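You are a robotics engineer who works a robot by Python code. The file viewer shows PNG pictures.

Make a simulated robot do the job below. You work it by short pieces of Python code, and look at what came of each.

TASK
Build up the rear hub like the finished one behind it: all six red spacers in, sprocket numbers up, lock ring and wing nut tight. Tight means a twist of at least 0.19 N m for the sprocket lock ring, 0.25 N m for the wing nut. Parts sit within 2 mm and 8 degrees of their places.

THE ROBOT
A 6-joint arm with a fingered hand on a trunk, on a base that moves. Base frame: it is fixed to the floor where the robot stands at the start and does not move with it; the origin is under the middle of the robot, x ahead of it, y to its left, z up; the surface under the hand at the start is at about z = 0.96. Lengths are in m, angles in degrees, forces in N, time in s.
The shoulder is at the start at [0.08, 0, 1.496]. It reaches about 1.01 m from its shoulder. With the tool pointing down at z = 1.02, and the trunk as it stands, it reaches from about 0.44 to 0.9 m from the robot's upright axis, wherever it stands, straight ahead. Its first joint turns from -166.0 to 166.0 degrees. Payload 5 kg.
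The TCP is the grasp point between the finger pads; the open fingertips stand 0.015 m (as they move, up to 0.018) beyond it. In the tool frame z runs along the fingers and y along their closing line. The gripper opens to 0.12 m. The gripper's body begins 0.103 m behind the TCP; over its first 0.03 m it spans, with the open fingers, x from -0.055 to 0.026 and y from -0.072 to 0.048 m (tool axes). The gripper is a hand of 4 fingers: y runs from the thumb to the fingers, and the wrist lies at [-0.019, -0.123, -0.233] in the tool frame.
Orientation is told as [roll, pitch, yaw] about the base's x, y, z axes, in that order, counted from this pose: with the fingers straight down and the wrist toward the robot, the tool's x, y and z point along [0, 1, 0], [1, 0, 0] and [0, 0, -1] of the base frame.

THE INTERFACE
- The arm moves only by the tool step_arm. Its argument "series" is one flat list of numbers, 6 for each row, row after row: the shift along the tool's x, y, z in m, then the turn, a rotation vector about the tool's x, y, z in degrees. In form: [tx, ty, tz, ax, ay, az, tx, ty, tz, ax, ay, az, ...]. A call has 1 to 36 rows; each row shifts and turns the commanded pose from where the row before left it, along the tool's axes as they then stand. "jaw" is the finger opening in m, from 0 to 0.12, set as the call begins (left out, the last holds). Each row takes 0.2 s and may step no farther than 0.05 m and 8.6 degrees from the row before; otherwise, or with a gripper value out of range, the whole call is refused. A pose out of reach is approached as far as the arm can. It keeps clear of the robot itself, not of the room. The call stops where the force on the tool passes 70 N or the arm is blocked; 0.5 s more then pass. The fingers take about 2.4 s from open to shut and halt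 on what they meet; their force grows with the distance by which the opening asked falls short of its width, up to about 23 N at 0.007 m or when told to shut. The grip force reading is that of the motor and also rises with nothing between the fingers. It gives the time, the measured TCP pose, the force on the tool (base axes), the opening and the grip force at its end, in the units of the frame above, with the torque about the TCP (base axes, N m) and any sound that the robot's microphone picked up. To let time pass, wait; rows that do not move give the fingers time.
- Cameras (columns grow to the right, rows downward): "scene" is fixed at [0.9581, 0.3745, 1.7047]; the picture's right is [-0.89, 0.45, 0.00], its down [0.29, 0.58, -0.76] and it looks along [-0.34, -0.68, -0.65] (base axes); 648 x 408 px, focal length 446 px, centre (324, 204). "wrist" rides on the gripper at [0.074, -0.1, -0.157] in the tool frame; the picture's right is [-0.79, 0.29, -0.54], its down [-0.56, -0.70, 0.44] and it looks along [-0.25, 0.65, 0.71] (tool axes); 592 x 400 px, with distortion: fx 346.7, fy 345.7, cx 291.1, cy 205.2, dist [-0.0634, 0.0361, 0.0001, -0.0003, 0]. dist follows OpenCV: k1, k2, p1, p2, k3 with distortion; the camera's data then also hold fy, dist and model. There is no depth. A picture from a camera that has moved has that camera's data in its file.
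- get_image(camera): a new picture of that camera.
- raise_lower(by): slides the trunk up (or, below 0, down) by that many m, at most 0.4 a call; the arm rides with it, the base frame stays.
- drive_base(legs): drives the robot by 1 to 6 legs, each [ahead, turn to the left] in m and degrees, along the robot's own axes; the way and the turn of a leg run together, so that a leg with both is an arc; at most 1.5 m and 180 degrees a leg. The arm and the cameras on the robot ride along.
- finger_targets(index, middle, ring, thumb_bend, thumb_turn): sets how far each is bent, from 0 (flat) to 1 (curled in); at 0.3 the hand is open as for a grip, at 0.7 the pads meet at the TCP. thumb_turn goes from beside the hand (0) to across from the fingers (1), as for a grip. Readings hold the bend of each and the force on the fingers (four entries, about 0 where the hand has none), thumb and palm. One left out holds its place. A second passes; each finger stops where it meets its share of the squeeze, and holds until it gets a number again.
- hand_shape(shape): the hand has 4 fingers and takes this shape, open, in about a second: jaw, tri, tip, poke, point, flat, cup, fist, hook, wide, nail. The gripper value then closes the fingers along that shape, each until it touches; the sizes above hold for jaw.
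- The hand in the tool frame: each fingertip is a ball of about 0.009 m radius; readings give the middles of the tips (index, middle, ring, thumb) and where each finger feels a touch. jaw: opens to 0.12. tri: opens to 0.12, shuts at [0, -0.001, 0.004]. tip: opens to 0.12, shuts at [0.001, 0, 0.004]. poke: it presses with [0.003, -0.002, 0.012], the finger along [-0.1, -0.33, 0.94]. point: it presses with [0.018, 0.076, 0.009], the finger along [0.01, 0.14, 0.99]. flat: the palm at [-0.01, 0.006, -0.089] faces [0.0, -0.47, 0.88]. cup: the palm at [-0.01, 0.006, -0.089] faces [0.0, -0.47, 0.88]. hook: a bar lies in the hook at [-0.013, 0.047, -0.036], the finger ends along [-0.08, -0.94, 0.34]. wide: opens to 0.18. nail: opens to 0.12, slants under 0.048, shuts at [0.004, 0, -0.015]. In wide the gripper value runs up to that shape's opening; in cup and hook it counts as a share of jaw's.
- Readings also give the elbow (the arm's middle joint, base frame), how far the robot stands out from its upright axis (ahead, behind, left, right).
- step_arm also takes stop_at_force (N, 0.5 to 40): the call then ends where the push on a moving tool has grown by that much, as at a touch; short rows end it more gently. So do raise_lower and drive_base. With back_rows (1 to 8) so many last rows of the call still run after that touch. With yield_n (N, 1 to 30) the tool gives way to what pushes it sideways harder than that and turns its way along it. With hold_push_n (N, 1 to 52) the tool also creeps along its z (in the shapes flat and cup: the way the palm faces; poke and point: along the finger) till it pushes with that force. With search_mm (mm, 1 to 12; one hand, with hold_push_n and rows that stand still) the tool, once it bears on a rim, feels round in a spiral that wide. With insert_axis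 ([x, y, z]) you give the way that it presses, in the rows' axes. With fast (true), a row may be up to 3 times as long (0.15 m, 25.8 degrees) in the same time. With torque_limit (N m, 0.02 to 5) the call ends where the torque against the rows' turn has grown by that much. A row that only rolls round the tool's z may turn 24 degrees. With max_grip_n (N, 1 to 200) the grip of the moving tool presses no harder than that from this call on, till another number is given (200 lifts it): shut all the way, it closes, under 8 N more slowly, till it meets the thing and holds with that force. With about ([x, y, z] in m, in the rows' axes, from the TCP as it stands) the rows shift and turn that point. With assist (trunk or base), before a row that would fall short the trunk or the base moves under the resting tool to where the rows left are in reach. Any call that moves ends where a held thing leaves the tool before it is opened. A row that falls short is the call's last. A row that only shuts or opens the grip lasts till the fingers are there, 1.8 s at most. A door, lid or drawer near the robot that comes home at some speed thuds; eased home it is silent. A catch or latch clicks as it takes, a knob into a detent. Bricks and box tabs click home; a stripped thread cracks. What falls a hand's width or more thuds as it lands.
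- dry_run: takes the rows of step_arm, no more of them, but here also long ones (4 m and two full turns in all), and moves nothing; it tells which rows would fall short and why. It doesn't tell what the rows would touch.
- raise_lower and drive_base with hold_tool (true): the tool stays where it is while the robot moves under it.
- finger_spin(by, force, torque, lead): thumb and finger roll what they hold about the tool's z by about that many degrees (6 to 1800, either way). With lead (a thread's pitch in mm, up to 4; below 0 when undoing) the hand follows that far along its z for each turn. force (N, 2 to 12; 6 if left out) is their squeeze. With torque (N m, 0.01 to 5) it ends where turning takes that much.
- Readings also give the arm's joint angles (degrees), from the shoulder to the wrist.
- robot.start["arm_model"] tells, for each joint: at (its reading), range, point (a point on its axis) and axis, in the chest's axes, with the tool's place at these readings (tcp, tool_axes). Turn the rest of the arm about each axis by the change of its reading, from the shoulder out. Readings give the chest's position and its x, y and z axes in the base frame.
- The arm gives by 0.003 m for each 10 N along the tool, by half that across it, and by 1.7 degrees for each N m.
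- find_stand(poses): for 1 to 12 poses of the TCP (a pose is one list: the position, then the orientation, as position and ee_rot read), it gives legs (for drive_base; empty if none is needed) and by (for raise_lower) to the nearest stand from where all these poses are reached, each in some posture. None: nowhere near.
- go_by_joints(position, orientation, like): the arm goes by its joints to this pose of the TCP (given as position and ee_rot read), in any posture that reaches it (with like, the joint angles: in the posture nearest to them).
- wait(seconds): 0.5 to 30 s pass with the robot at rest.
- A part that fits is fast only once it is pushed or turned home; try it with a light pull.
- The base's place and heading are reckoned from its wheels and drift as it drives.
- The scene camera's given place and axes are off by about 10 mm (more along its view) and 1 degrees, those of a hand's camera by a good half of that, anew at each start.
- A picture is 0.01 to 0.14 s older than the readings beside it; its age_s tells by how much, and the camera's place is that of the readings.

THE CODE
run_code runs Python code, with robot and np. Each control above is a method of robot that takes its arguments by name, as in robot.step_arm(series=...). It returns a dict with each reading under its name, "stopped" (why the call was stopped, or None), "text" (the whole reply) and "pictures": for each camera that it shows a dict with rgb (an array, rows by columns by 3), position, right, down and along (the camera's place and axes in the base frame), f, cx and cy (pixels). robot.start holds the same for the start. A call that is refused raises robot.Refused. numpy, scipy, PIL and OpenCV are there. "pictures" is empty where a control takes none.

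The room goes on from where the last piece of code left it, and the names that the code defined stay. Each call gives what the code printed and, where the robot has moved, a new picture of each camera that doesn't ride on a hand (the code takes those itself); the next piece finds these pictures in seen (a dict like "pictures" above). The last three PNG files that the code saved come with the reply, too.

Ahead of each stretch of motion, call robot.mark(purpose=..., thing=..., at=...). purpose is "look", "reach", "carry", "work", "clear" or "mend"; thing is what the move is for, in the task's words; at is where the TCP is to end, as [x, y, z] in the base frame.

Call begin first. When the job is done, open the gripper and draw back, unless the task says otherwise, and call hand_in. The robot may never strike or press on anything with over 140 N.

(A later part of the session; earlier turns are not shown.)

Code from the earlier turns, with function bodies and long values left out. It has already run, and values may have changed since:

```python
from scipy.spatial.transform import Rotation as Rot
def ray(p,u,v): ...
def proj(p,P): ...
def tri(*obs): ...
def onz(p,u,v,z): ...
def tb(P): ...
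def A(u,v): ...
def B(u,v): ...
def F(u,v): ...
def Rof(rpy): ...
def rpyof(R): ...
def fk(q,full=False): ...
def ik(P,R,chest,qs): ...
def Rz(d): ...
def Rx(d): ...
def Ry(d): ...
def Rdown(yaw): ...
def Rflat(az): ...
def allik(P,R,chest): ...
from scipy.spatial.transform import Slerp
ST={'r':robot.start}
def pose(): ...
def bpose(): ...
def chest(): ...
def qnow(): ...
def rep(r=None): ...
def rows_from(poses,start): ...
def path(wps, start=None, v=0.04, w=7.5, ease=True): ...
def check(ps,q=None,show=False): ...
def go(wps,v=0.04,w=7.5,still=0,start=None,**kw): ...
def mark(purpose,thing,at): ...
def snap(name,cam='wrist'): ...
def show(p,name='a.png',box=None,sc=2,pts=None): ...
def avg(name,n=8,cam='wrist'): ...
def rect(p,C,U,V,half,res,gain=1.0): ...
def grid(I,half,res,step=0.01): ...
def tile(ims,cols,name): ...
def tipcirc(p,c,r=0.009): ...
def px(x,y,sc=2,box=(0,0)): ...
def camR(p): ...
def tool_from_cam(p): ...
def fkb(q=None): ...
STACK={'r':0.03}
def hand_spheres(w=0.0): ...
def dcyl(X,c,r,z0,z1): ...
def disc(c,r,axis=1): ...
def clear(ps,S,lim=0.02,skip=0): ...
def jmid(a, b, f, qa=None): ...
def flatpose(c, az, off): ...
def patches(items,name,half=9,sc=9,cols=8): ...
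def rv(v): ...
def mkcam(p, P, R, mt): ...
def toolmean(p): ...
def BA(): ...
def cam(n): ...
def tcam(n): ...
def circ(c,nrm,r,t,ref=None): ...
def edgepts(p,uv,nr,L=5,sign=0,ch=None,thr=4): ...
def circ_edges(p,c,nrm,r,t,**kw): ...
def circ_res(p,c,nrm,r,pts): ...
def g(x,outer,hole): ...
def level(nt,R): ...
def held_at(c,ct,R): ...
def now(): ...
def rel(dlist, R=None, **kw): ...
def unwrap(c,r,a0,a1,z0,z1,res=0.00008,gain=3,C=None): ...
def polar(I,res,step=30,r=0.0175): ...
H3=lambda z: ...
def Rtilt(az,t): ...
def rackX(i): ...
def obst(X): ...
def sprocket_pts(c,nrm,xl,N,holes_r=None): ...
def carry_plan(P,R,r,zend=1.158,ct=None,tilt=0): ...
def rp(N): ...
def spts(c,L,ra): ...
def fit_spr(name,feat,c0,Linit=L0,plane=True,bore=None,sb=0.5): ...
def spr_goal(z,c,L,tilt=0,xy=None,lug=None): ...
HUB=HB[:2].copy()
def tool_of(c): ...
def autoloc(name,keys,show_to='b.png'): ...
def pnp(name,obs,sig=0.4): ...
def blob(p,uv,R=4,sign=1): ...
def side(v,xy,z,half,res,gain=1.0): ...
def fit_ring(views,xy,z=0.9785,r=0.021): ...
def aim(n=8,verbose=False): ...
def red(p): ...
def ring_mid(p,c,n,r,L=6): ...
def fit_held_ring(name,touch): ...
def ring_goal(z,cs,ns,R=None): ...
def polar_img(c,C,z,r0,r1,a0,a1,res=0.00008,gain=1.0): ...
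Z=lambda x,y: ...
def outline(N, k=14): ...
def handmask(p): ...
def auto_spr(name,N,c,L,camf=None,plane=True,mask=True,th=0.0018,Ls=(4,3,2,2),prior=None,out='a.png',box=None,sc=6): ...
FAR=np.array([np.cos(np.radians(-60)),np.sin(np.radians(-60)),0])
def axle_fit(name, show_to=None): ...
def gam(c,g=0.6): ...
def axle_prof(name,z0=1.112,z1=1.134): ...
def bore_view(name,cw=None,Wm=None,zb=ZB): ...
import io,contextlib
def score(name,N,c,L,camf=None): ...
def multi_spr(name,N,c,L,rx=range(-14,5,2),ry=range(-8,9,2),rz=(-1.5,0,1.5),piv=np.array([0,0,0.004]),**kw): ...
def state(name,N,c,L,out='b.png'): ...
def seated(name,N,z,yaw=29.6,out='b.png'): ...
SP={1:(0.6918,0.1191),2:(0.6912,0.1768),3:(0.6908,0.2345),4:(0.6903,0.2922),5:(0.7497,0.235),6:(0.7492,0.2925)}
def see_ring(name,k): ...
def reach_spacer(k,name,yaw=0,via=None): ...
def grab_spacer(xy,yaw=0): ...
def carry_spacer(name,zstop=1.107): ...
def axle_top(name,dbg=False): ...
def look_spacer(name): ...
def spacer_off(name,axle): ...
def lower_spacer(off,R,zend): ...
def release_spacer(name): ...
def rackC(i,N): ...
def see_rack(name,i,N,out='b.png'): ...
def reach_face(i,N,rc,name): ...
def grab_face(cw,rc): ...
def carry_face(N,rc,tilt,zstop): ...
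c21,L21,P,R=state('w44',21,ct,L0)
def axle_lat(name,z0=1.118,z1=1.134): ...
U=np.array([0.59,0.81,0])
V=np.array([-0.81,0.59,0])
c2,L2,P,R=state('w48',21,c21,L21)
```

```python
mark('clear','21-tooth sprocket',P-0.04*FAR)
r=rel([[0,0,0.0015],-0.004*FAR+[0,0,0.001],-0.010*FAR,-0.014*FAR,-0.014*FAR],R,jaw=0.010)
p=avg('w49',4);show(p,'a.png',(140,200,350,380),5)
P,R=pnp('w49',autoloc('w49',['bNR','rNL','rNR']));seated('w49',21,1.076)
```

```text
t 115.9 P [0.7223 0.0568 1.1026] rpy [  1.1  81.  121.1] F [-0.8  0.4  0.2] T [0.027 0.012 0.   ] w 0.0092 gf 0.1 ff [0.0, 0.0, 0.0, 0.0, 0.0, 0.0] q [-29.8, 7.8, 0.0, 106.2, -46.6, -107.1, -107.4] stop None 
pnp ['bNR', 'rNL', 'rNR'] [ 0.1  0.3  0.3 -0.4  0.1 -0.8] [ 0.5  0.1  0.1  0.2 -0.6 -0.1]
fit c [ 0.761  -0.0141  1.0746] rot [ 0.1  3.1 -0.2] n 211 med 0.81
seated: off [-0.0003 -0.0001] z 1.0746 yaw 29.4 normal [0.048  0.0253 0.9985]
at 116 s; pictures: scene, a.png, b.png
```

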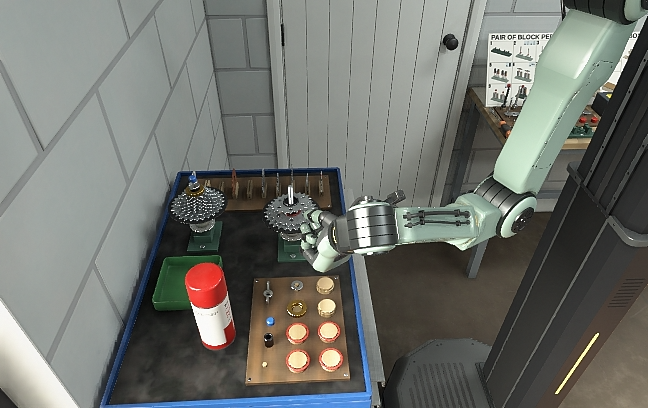

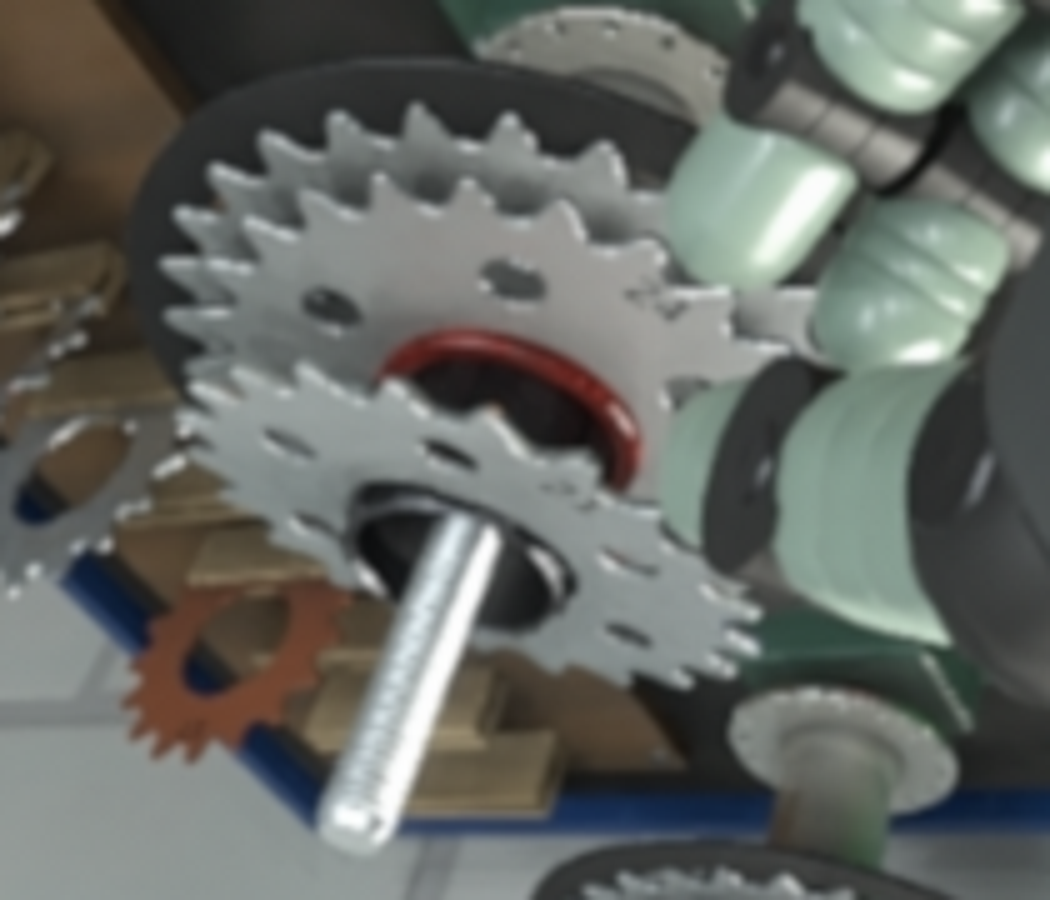

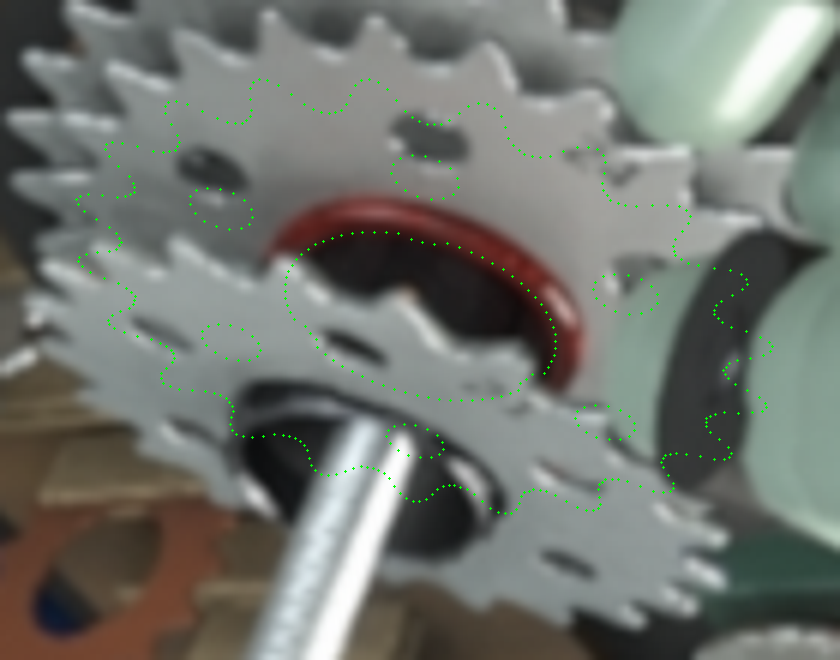

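```python
def world_fit(name,N,zs,dips=(0,),azs=(-60,),yaws=(29.8,),out='b.png',xy=None):
    c=cam(name);one=score(name,N,None,None,camf=c);cand=[];xy=HUB+[0.001,-0.001] if xy is None else xy
    for z in zs:
        for d in dips:
            for az in azs:
                for y in yaws:
                    L=rv(np.radians(d)*np.array([-np.sin(np.radians(az)),np.cos(np.radians(az)),0]))@Rz(y);C=np.r_[xy,z];cand.append((one(C,L),C,L))
    cand.sort(key=lambda t:-t[0]);res=[]
    with contextlib.redirect_stdout(io.StringIO()):
        for s_,C,L in cand[:4]:
            C,L=auto_spr(name,N,C,L,camf=c,plane=False,Ls=(3,2,2),prior=lambda c,L:(c[:2]-xy)/0.0005,out=None);res.append((one(C,L),C,L))
    s_,C,L=max(res,key=lambda t:t[0]);C,L=auto_spr(name,N,C,L,camf=c,plane=False,Ls=(2,),prior=lambda c,L:(c[:2]-xy)/0.0005,out=out)
    print('off',C[:2]-HUB,'z',C[2].round(4),'yaw %.1f'%np.degrees(np.arctan2(L[1,0],L[0,0])),'dip %.1f toward %.0f'%(np.degrees(np.arccos(L[2,2])),np.degrees(np.arctan2(L[1,2],L[0,2]))));return C,L
C,L=world_fit('w49',21,np.arange(1.088,1.101,0.001),dips=range(6,20,2),azs=(-100,-80,-60,-40,-20),yaws=(27,30,33))
```

```text
fit c [ 0.7628 -0.0152  1.0937] rot [ 0.1 -0.   0. ] n 403 med 0.39
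off [ 0.0015 -0.0012] z 1.0937 yaw 30.1 dip 11.7 toward -56
at 116 s; pictures: b.png
```

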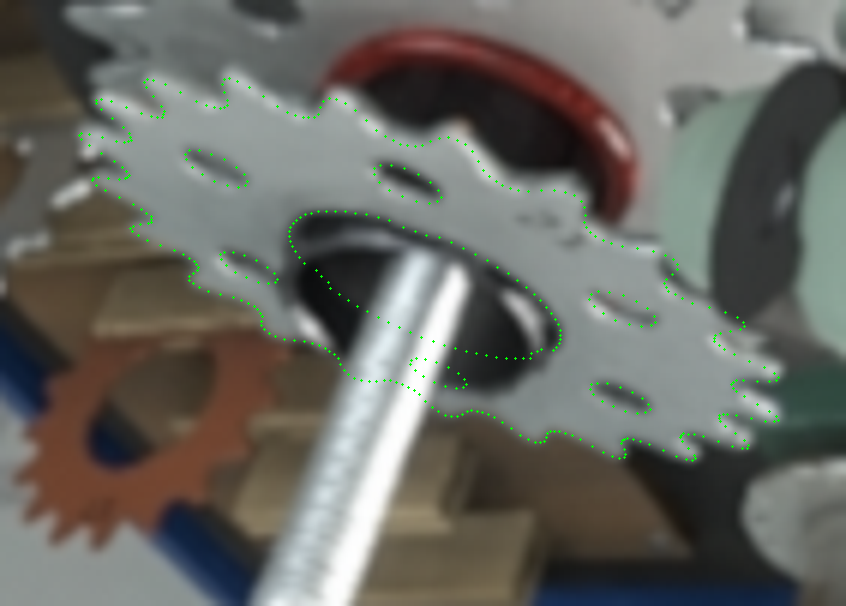

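```python
A0=aim();P0,R0_=A0
mark('mend','21-tooth sprocket',np.r_[HUB-0.044*FAR[:2],1.117])
top=np.r_[HUB-0.044*FAR[:2],1.132]
wps=[(P0+[0,0,0.022]+FAR*0.004,R0_),(P0*[0.4,0.4,0]+top*[0.6,0.6,0]+[0,0,1.136],R0_),(top,R0_)]
r=go(wps,v=0.02,start=A0)
r=rel([[0,0,-0.004]]*4,stop_at_force=4)
p=avg('w50',4);show(p,'a.png',(140,170,350,380),5)
S=avg('S9',4,cam='scene');show(S,'b.png',(240,160,350,270),8)
```

```text
rows 4 margin [134.  74.  37. 117.   6.  58.] err 0.0 maxstep [3. 1. 2. 1. 1. 3.] end [ -25.    9.  110.  -46. -107. -114.]
t 117.2 P [0.7388 0.0255 1.1341] rpy [  1.2  81.  121.2] F [-0.3  0.2  0.3] T [-0.03   0.019 -0.01 ] w 0.0092 gf 0.0 ff [0.0, 0.1, 0.0, 0.0, 0.1, 0.1] q [-25.0, 9.3, 0.0, 109.8, -46.6, -107.5, -114.4] stop None 
t 118.3 P [0.7391 0.0231 1.1162] rpy [  1.3  81.  121.3] F [ 0.4  0.5 -0.5] T [ 0.008 -0.018 -0.04 ] w 0.0092 gf 0.1 ff [0.1, 0.0, 0.0, 0.0, 0.0, 0.0] q [-24.8, 8.4, 0.0, 107.7, -45.9, -105.3, -112.2] stop None
at 118 s; pictures: scene, a.png, b.png
```

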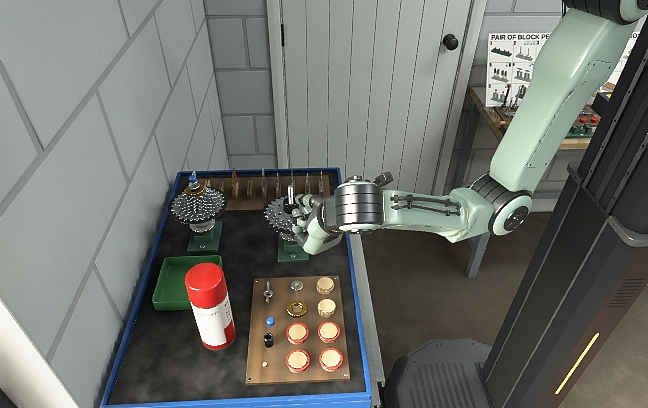

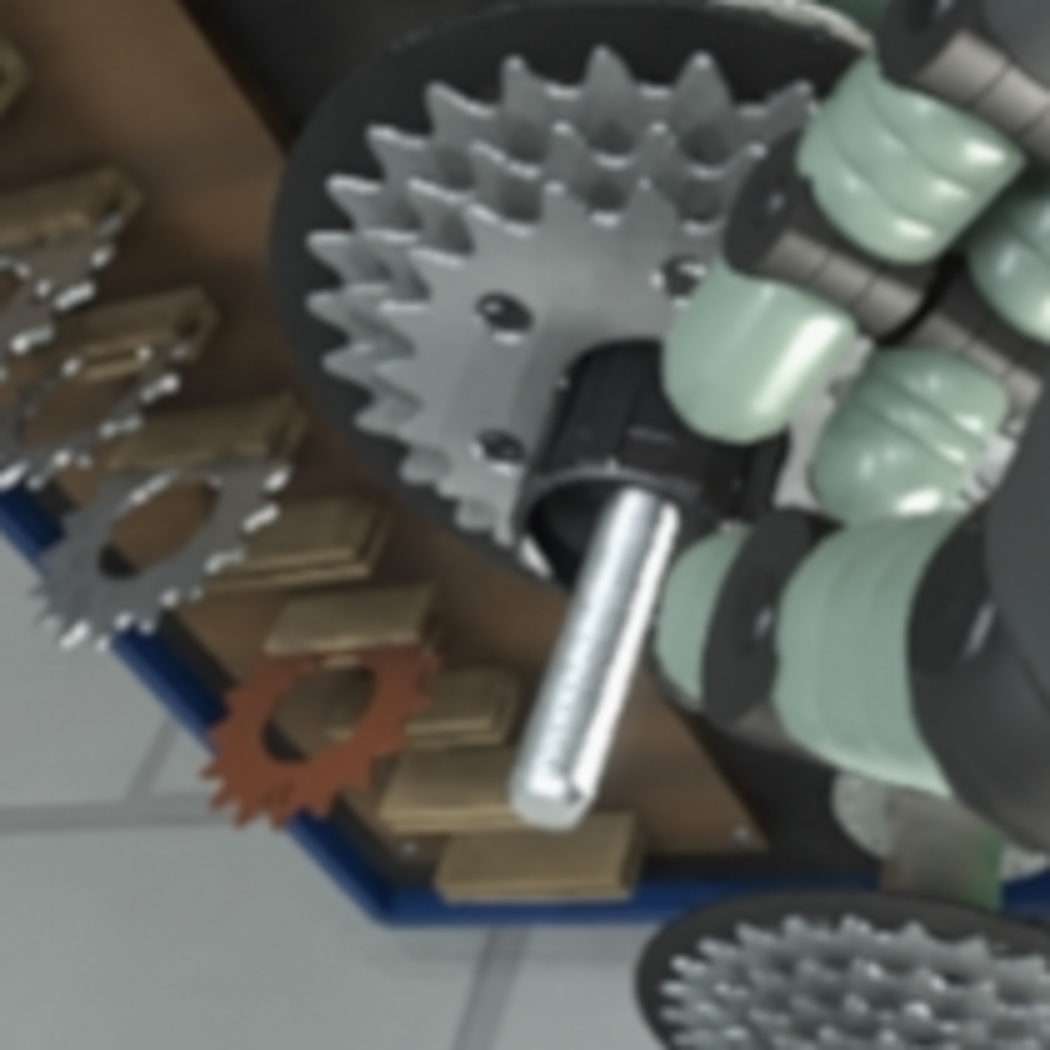

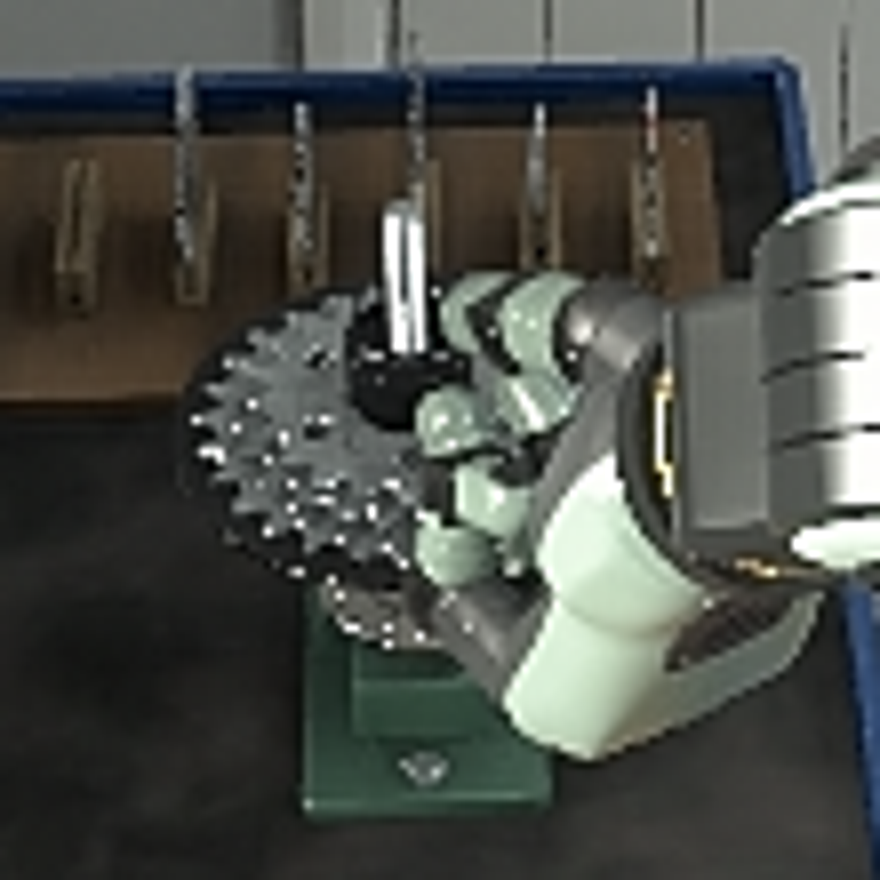

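```python
pnp('w50',autoloc('w50',['bNR','rNL','rNR']));C,L=world_fit('w50',21,np.arange(1.072,1.082,0.001))
STACK['discs']+=[(0.0453,1.0756)]
A0=aim();yaw=-47
end=(np.r_[SP[3],1.004],Rdown(yaw));Rm=jmid(A0,end,[0.25,0.75])
xy,P,R,end=reach_spacer(3,'w51',yaw,via=[([0.712,0.09,1.115],Rm[0]),([0.692,0.205,1.06],Rm[1])])
```

```text
pnp ['bNR', 'rNL', 'rNR'] [ 0.1  0.2  0.2 -0.2  0.  -1.2] [ 0.3  0.4  0.4 -0.5 -0.8  0.1]
fit c [ 0.7628 -0.0151  1.0748] rot [0. 0. 0.] n 323 med 0.4
off [ 0.0015 -0.0011] z 1.0748 yaw 30.3 dip 0.2 toward 86
clear {'hub': (0.0025, 0), 'board': (0.0152, 20)}
rows 23 margin [124.  73.  39. 118.   3.  65.] err 0.0 maxstep [1. 1. 1. 1. 1. 9.] end [ -40.    7.  103.  -38. -104.   76.]
t 123.3 P [0.6905 0.2384 1.0037] rpy [  0.2  -0.2 -46.9] F [-0.2 -0.5  0.5] T [0.014 0.017 0.03 ] w 0.0438 gf 0.1 ff [0.0, 0.0, 0.1, 0.0, 0.0, 0.0] q [-40.3, 7.4, 0.0, 102.6, -38.4, -104.2, 75.7] stop None 
aim miss [ 0.0011  0.0017 -0.0004]
ring seen off [ 0.0004 -0.0007] 76
at 123 s; pictures: scene, b.png, a.png
```

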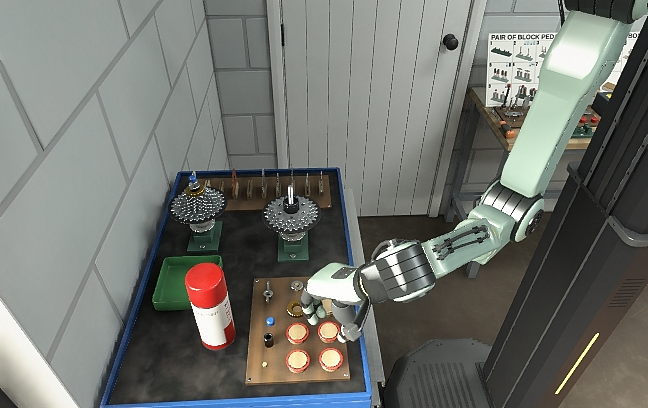

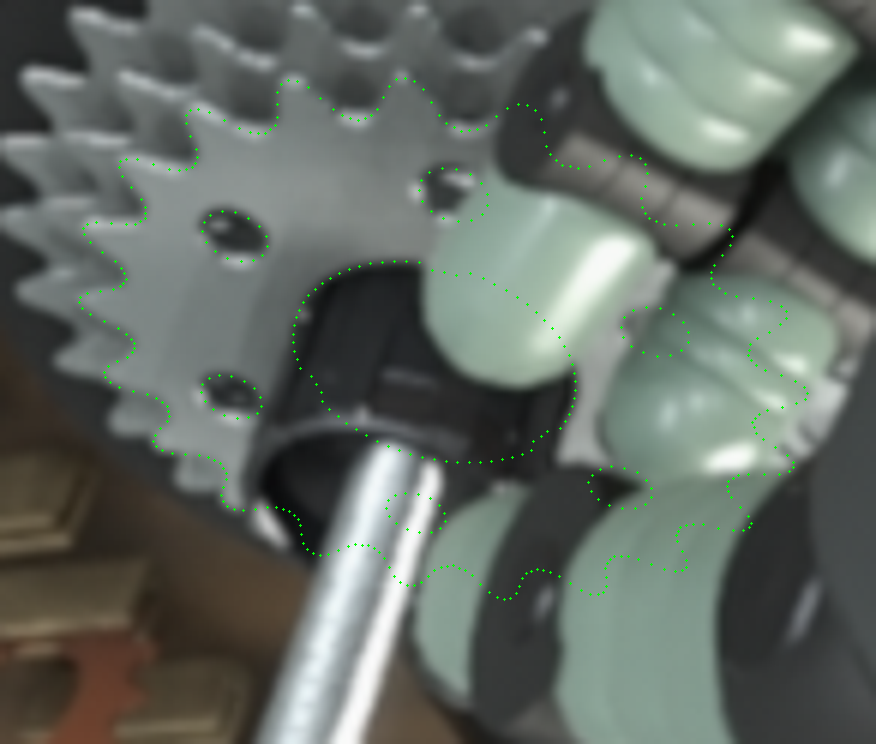

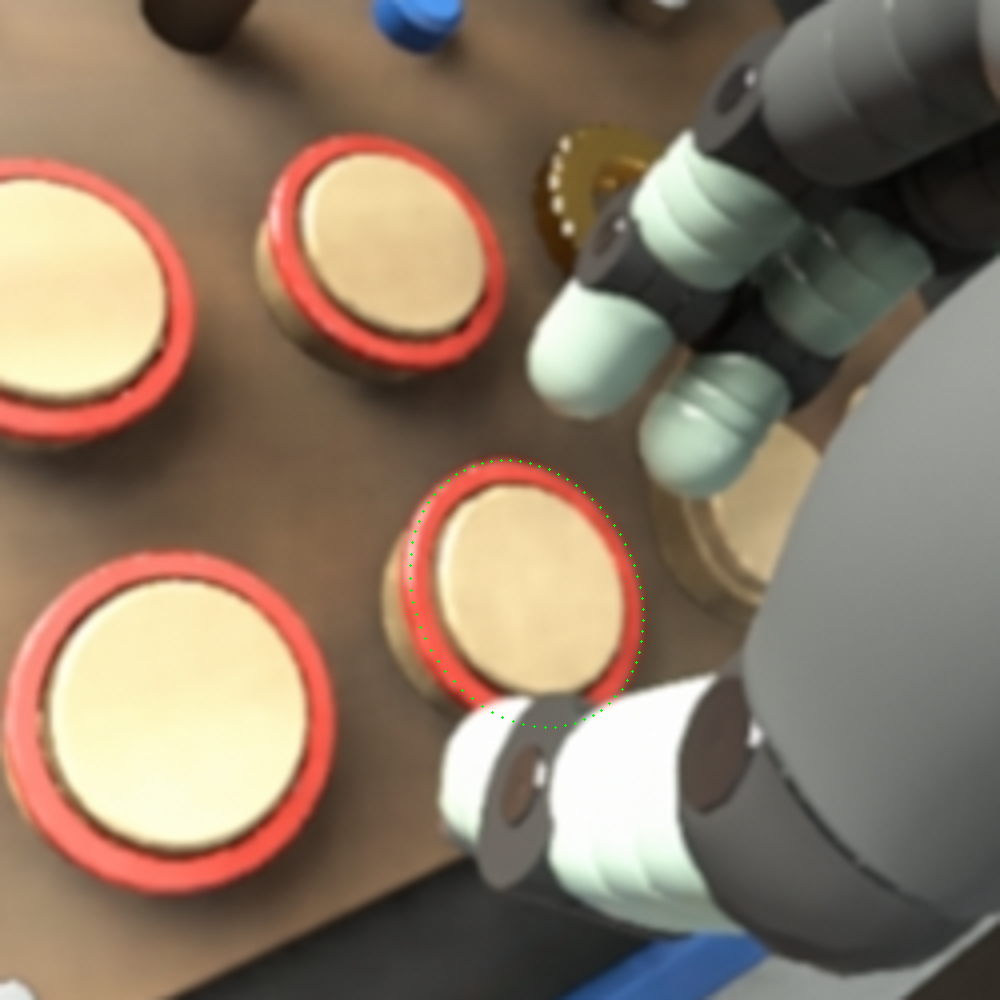

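```python
def grab_spacer(xy,yaw=0,miss=np.zeros(3)):
    A0=aim();tg=(np.r_[xy,0.983]-Rdown(yaw)@[0.0003,0.002,0]-0.6*miss*[1,1,0],Rdown(yaw))
    r=go([tg],v=0.009,start=A0)
    r=rep(robot.step_arm(series=[0.]*12,jaw=0.0,max_grip_n=10));print(r['fingertips'],r.get('touch'));return r
def carry_spacer(name,zstop=1.107):
    A0=aim();P=A0[0];RH=Rdown(0);sl=Slerp([0,1],Rot.from_matrix([A0[1],RH]));Ri=lambda t:sl(t).as_matrix()
    end=(np.r_[HUB+[0.0005,-0.0008]-[0.002,0.0005],zstop+0.0036],RH)
    d=np.r_[HUB,0]-np.r_[P[:2],0]
    wps=[(P+[0,0,0.012],A0[1]),(P+d*0.06+[0,0,0.055],Ri(0.15)),(P+d*0.42+[0,0,1.135-P[2]],Ri(0.65)),(P+d*0.82+[0,0,1.168-P[2]],Ri(0.97)),(end[0]*[1,1,0]+[0,0,1.16],RH),(end[0]*[1,1,0]+[0,0,1.135],RH),end]
    ps=[(P+[0,0,0.005],A0[1])];ps+=path(wps[:5],ps[0],v=0.038);ps+=path(wps[5:],ps[-1],v=0.02)
    assert check(ps);clear(ps[3:],hand_spheres(0.037),0.012);clear(ps[3:],disc([0,0.0024,0.0036],0.021,2),0.012)
    mark('carry','red spacer',np.r_[HUB,1.09])
    r=rep(robot.step_arm(series=rows_from(ps,A0)+[0.]*6));print(r.get('touch'))
    return look_spacer(name)
r=grab_spacer(xy,yaw,P-end[0])
if r['width']>0.03: off,R=carry_spacer('w52')
```

```text
rows 4 margin [124.  72.  44. 126.  11.  94.] err 0.0 maxstep [0. 0. 1. 0. 1. 1.] end [ -40.    6.  100.  -38. -101.   78.]
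t 124.5 P [0.6894 0.2345 0.9845] rpy [  0.2  -0.1 -46.9] F [0.5 1.  0.2] T [-0.011  0.05   0.01 ] w 0.0438 gf 0.0 ff [0.0, 0.0, 0.0, 0.1, 0.1, 0.1] q [-40.0, 6.4, 0.0, 100.4, -37.8, -101.6, 77.4] stop None 
t 126.0 P [0.6894 0.2347 0.9847] rpy [  0.2  -0.1 -46.9] F [0.5 0.4 0.1] T [ 0.004 -0.009 -0.01 ] w 0.0364 gf 9.9 ff [4.2, 4.7, 0.1, 0.1, 8.4, 0.0] q [-40.0, 6.4, 0.0, 100.4, -37.8, -101.6, 77.4] stop None 
[[0.0107, 0.0275, 0.0053], [-0.0119, 0.0262, 0.0049], [-0.0328, -0.0066, -0.0744], [0.0, -0.0283, 0.0032]] [[0.0093, 0.0217, 0.004], [-0.0075, 0.0208, 0.0052], None, [-0.0005, -0.0188, 0.0036]]
rows 16 margin [124.  70.  15. 126.  11.  95.] err 0.0 maxstep [ 7.  2.  7.  7.  3. 11.] end [ 12.   7. 123.   7. -93.  -9.]
clear {'hub': (0.0034, 12)}
clear {'hub': (0.0068, 12)}
t 129.7 P [ 0.759  -0.0132  1.1123] rpy [-0.1  0.1 -0.4] F [0.7 1.1 1.2] T [ 0.022 -0.001  0.   ] w 0.0364 gf 10.0 ff [4.1, 4.5, 0.0, 0.1, 8.2, 0.0] q [11.1, 7.0, 0.0, 122.9, 6.3, -93.4, -8.3] stop None 
[[0.0105, 0.0211, 0.0052], [-0.0078, 0.02, 0.0055], None, [0.0017, -0.0193, 0.0035]]
ring [0.0012 0.0016 0.0042] tilt [-3.3 -1.5] 56 0.42 [-0.1  2.2 -0.3  0.5 -1.8 -1. ]
pnp ['bFR', 'refL'] [-1.   0.4 -0.6  0.3  1.5  0. ] [-0.9 -0.3 -0.1  1.4]
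offset [-0.001   0.0025  1.1073] normal [-0.0305 -0.0599 -0.9998]
at 130 s; pictures: scene, a.png
```

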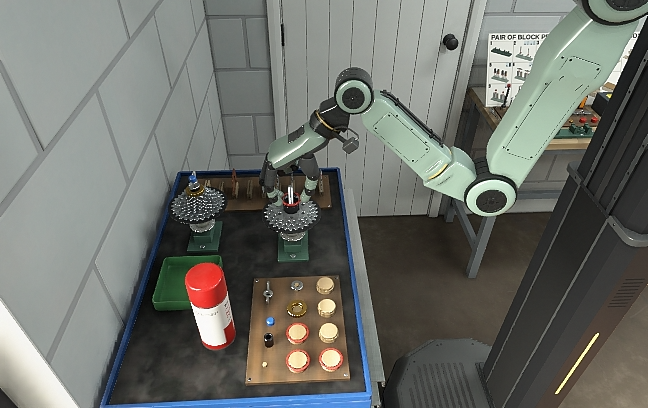

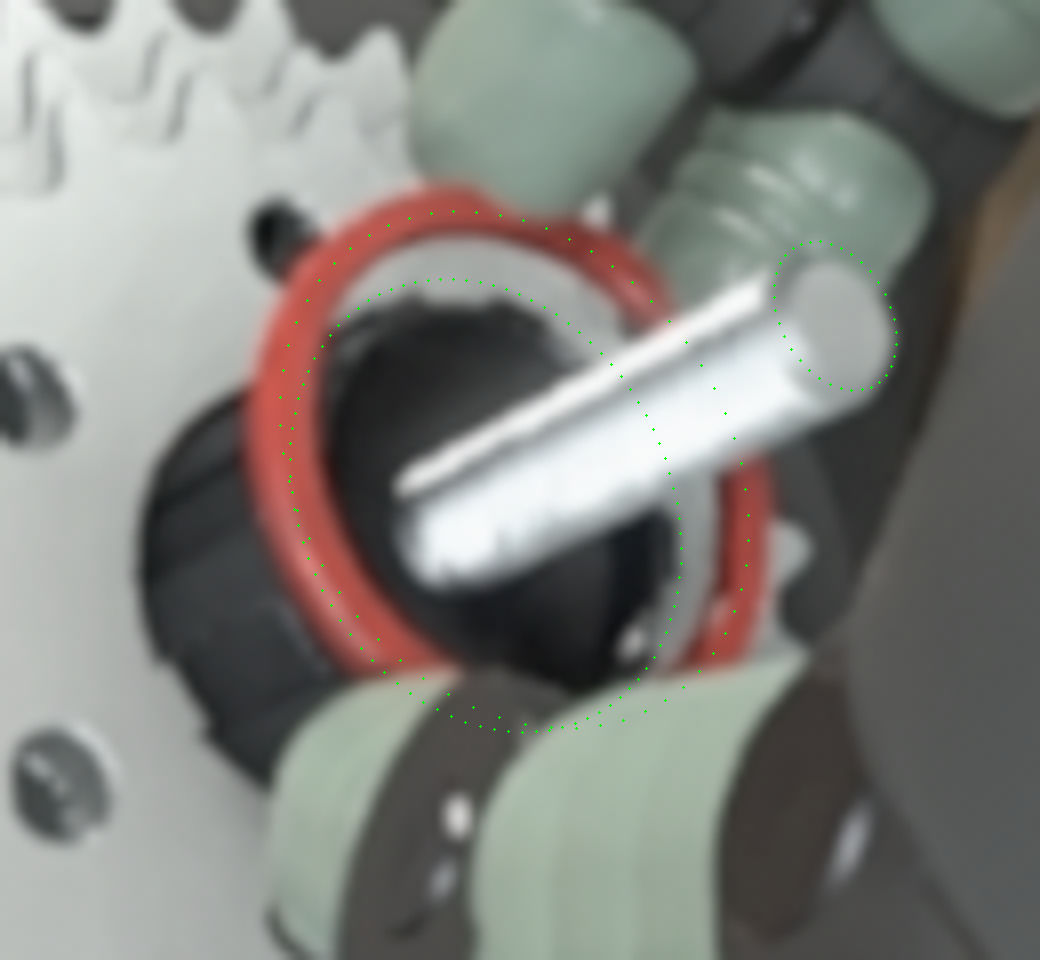

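```python
off,R=spacer_off('w52',px(838,326,8,(230,210)))
r=lower_spacer(off,R,1.087)
```

```text
ring [0.0012 0.0016 0.0042] tilt [-3.3 -1.5] 56 0.42 [-0.1  2.2 -0.3  0.5 -1.8 -1. ]
pnp ['bFR', 'refL', 'axle'] [-0.5  0.7 -0.6 -0.5  2.5 -0.2] [-1.   0.4  0.2  1.7 -0.1 -0.6]
offset [-0.0004  0.0029  1.1072] axle rest [-0.0001 -0.0001]
t 131.8 P [ 0.7575 -0.0176  1.0946] rpy [-0.1  0.1  0.3] F [-1.9  0.  -2.8] T [-0.016  0.037 -0.02 ] w 0.0347 gf 9.9 ff [4.9, 1.7, 0.1, 0.0, 7.3, 0.0] q [12.1, 5.8, 0.0, 121.0, 7.2, -90.5, -9.8] stop stopped in row 7: the force on the tool changed by as much as was asked; the commanded pose now lies on the row's line, as far along as the tool got 
TCP [ 0.7587 -0.0182  1.0945] [[0.0095, 0.0189, 0.0039], [-0.0077, 0.0171, 0.0021], None, [0.0003, -0.0173, 0.0002]]
at 132 s; pictures: scene, a.png
```

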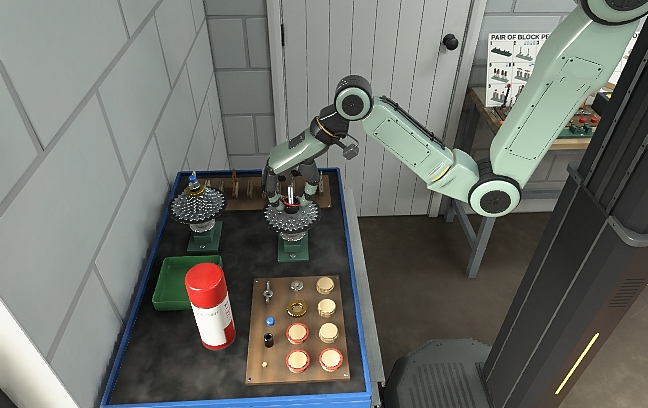

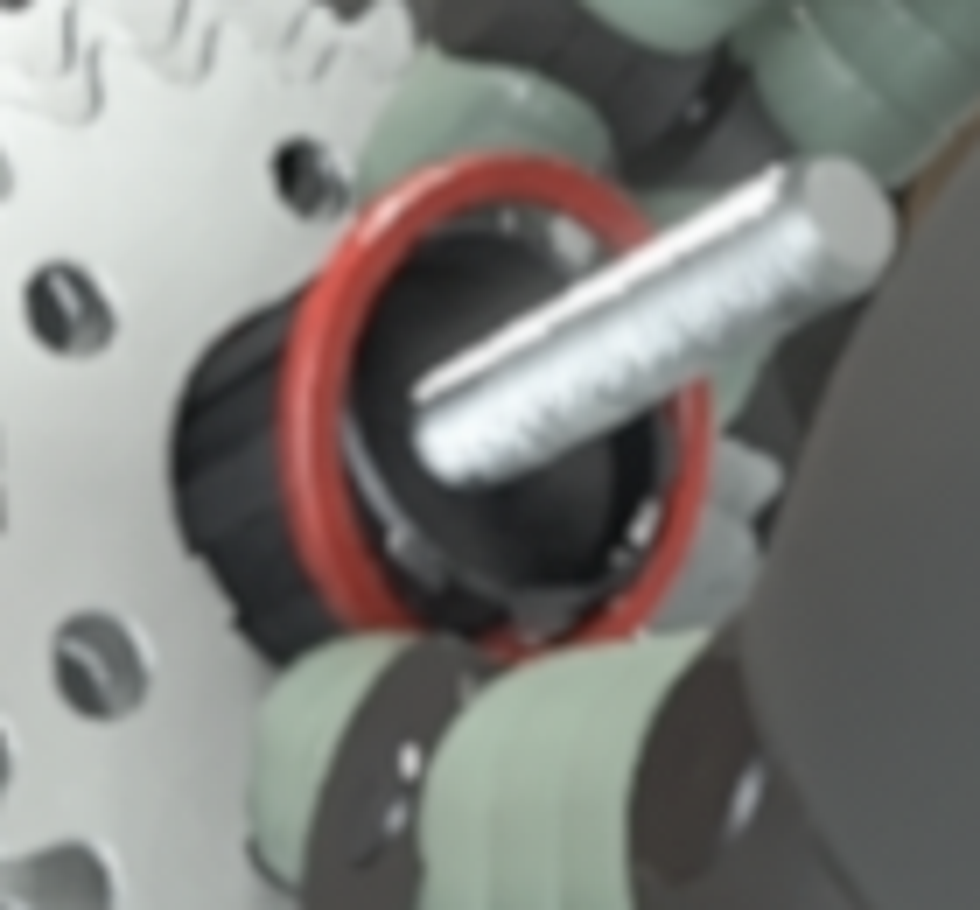

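```python
mark('mend','red spacer',bpose()[0])
r=rel([[0,0.0015,0],[0,0,0],[0,0,0],[0,0,0]],jaw=0.05,max_grip_n=200)
p=avg('w53',4);show(gam(p,0.8),'a.png',(230,200,370,330),7)
S=avg('S10',4,cam='scene');show(S,'b.png',(255,170,335,240),11)
```

```text
t 133.1 P [ 0.7598 -0.0177  1.0958] rpy [-0.1  0.   0.3] F [-0.2  0.5 -0.7] T [-0.004  0.009 -0.02 ] w 0.05 gf 0.0 ff [0.0, 0.1, 0.0, 0.1, 0.0, 0.0] q [11.8, 5.8, 0.0, 121.1, 7.1, -90.5, -9.6] stop None
at 133 s; pictures: scene, a.png, b.png
```

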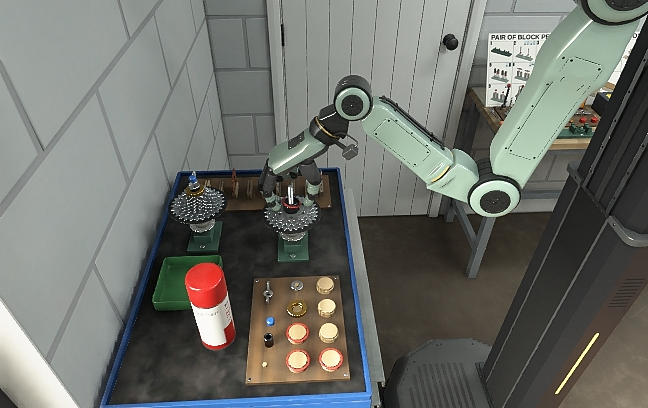

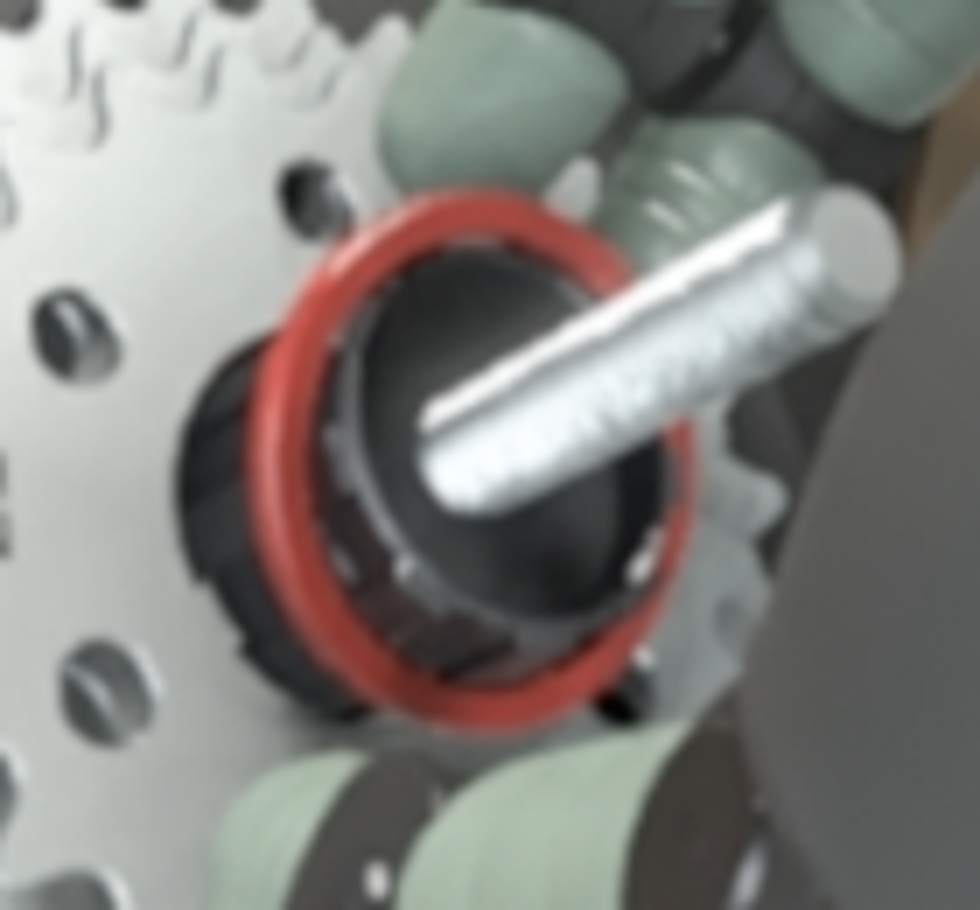

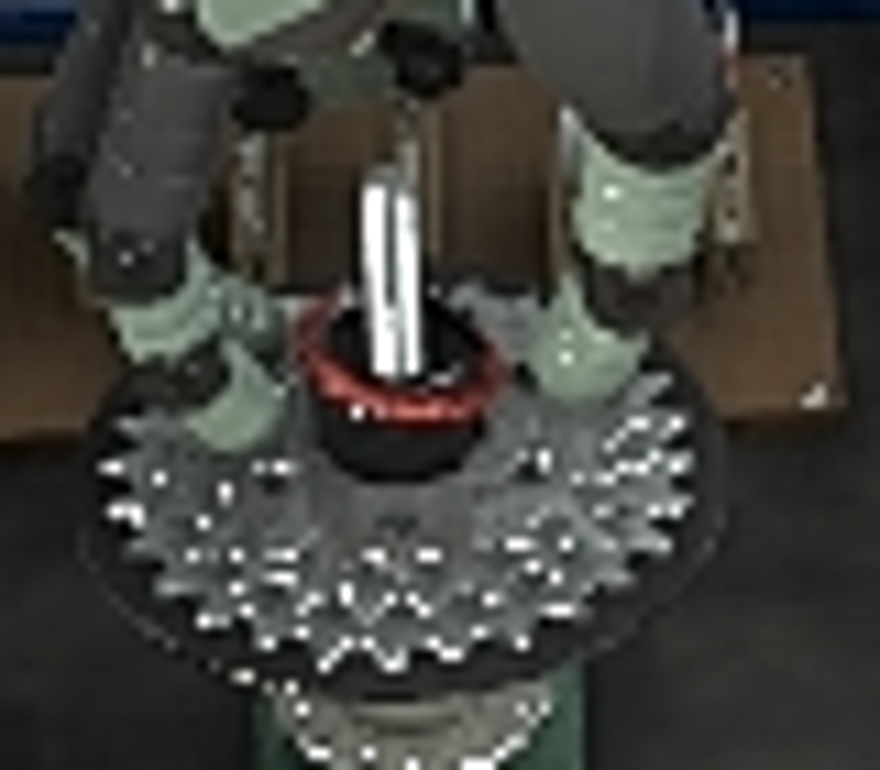

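```python
A0=aim();P0,R0_=A0
tg=np.array([0.7515,-0.0148,1.116])
mark('mend','red spacer',tg-[0,0,0.016])
r=go([(P0+[0,0.001,0.016],R0_),(tg,R0_)],v=0.012,start=A0)
r=rel([[0,0,-0.004]]*4,stop_at_force=4)
p=avg('w54',4);show(gam(p,0.8),'a.png',(230,180,370,320),7)
S=avg('S10',4,cam='scene');show(S,'b.png',(255,170,335,240),11)
```

```text
rows 4 margin [152.  72.  22. 157.  21. 163.] err 0.0 maxstep [0. 1. 1. 0. 1. 0.] end [ 12.   6. 125.   7. -94.  -9.]
t 134.3 P [ 0.7503 -0.0141  1.1163] rpy [ 0.  -0.1  0.1] F [-0.4  0.9 -0.1] T [-0.009 -0.004  0.02 ] w 0.0492 gf 0.0 ff [0.0, 0.0, 0.1, 0.0, 0.1, 0.0] q [11.6, 6.4, 0.0, 124.5, 7.0, -94.4, -8.9] stop None 
t 135.4 P [ 0.7527 -0.015   1.1001] rpy [0.  0.  0.1] F [ 0.8 -0.8  0.3] T [-0.005 -0.013  0.   ] w 0.0496 gf 0.0 ff [0.3, 0.6, 0.0, 0.0, 0.1, 0.0] q [11.8, 5.2, 0.0, 122.7, 7.1, -91.6, -9.5] stop None
at 136 s; pictures: scene, a.png, b.png
```

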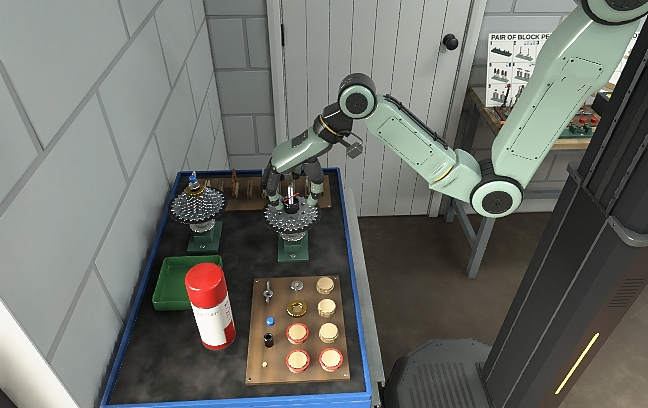

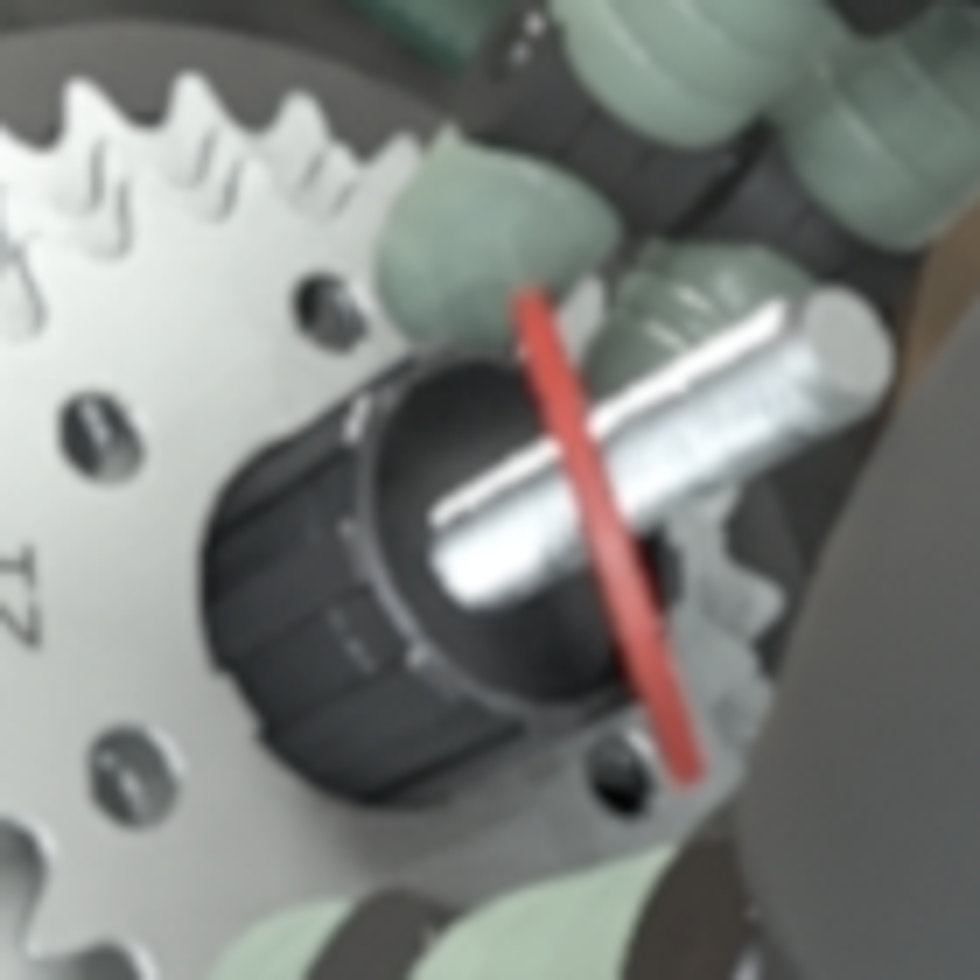

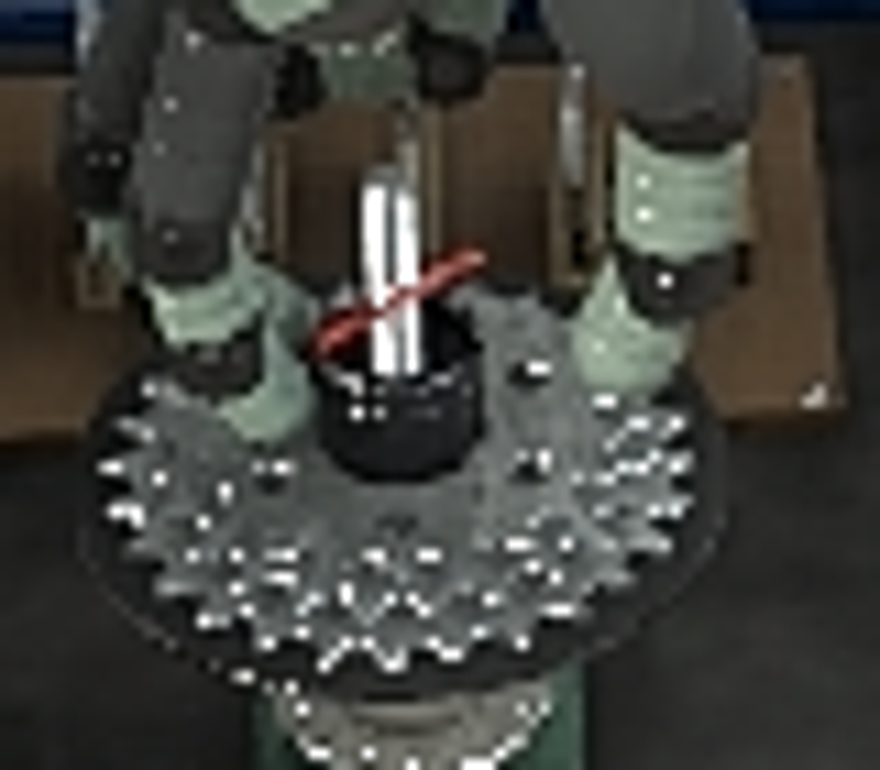

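```python
import inspect, types
p=avg('w55',6);s=avg('S11',8,'scene')
show(gam(p,0.8),'a.png',(190,170,400,360),5)
c=cam('S11');uv=proj(c,H3(1.10))[0];print(uv)
show(gam(c,0.8),'b.png',(int(uv[0]-50),int(uv[1]-45),int(uv[0]+50),int(uv[1]+45)),9)
show(p,'c.png',None,2)
rep();print(ST['r']['fingertips'],ST['r'].get('touch'))
```

```text
[290.4544 199.7908]
t 135.4 P [ 0.7527 -0.015   1.1001] rpy [0.  0.  0.1] F [ 0.8 -0.8  0.3] T [-0.005 -0.013  0.   ] w 0.0496 gf 0.0 ff [0.3, 0.6, 0.0, 0.0, 0.1, 0.0] q [11.8, 5.2, 0.0, 122.7, 7.1, -91.6, -9.5] stop None 
[[0.0106, 0.0338, 0.0047], [-0.0117, 0.0344, 0.0049], [-0.0324, -0.0086, -0.067], [0.0004, -0.0348, 0.0044]] [None, [-0.0068, 0.0291, 0.0077], None, None]
at 136 s; pictures: a.png, b.png, c.png
```

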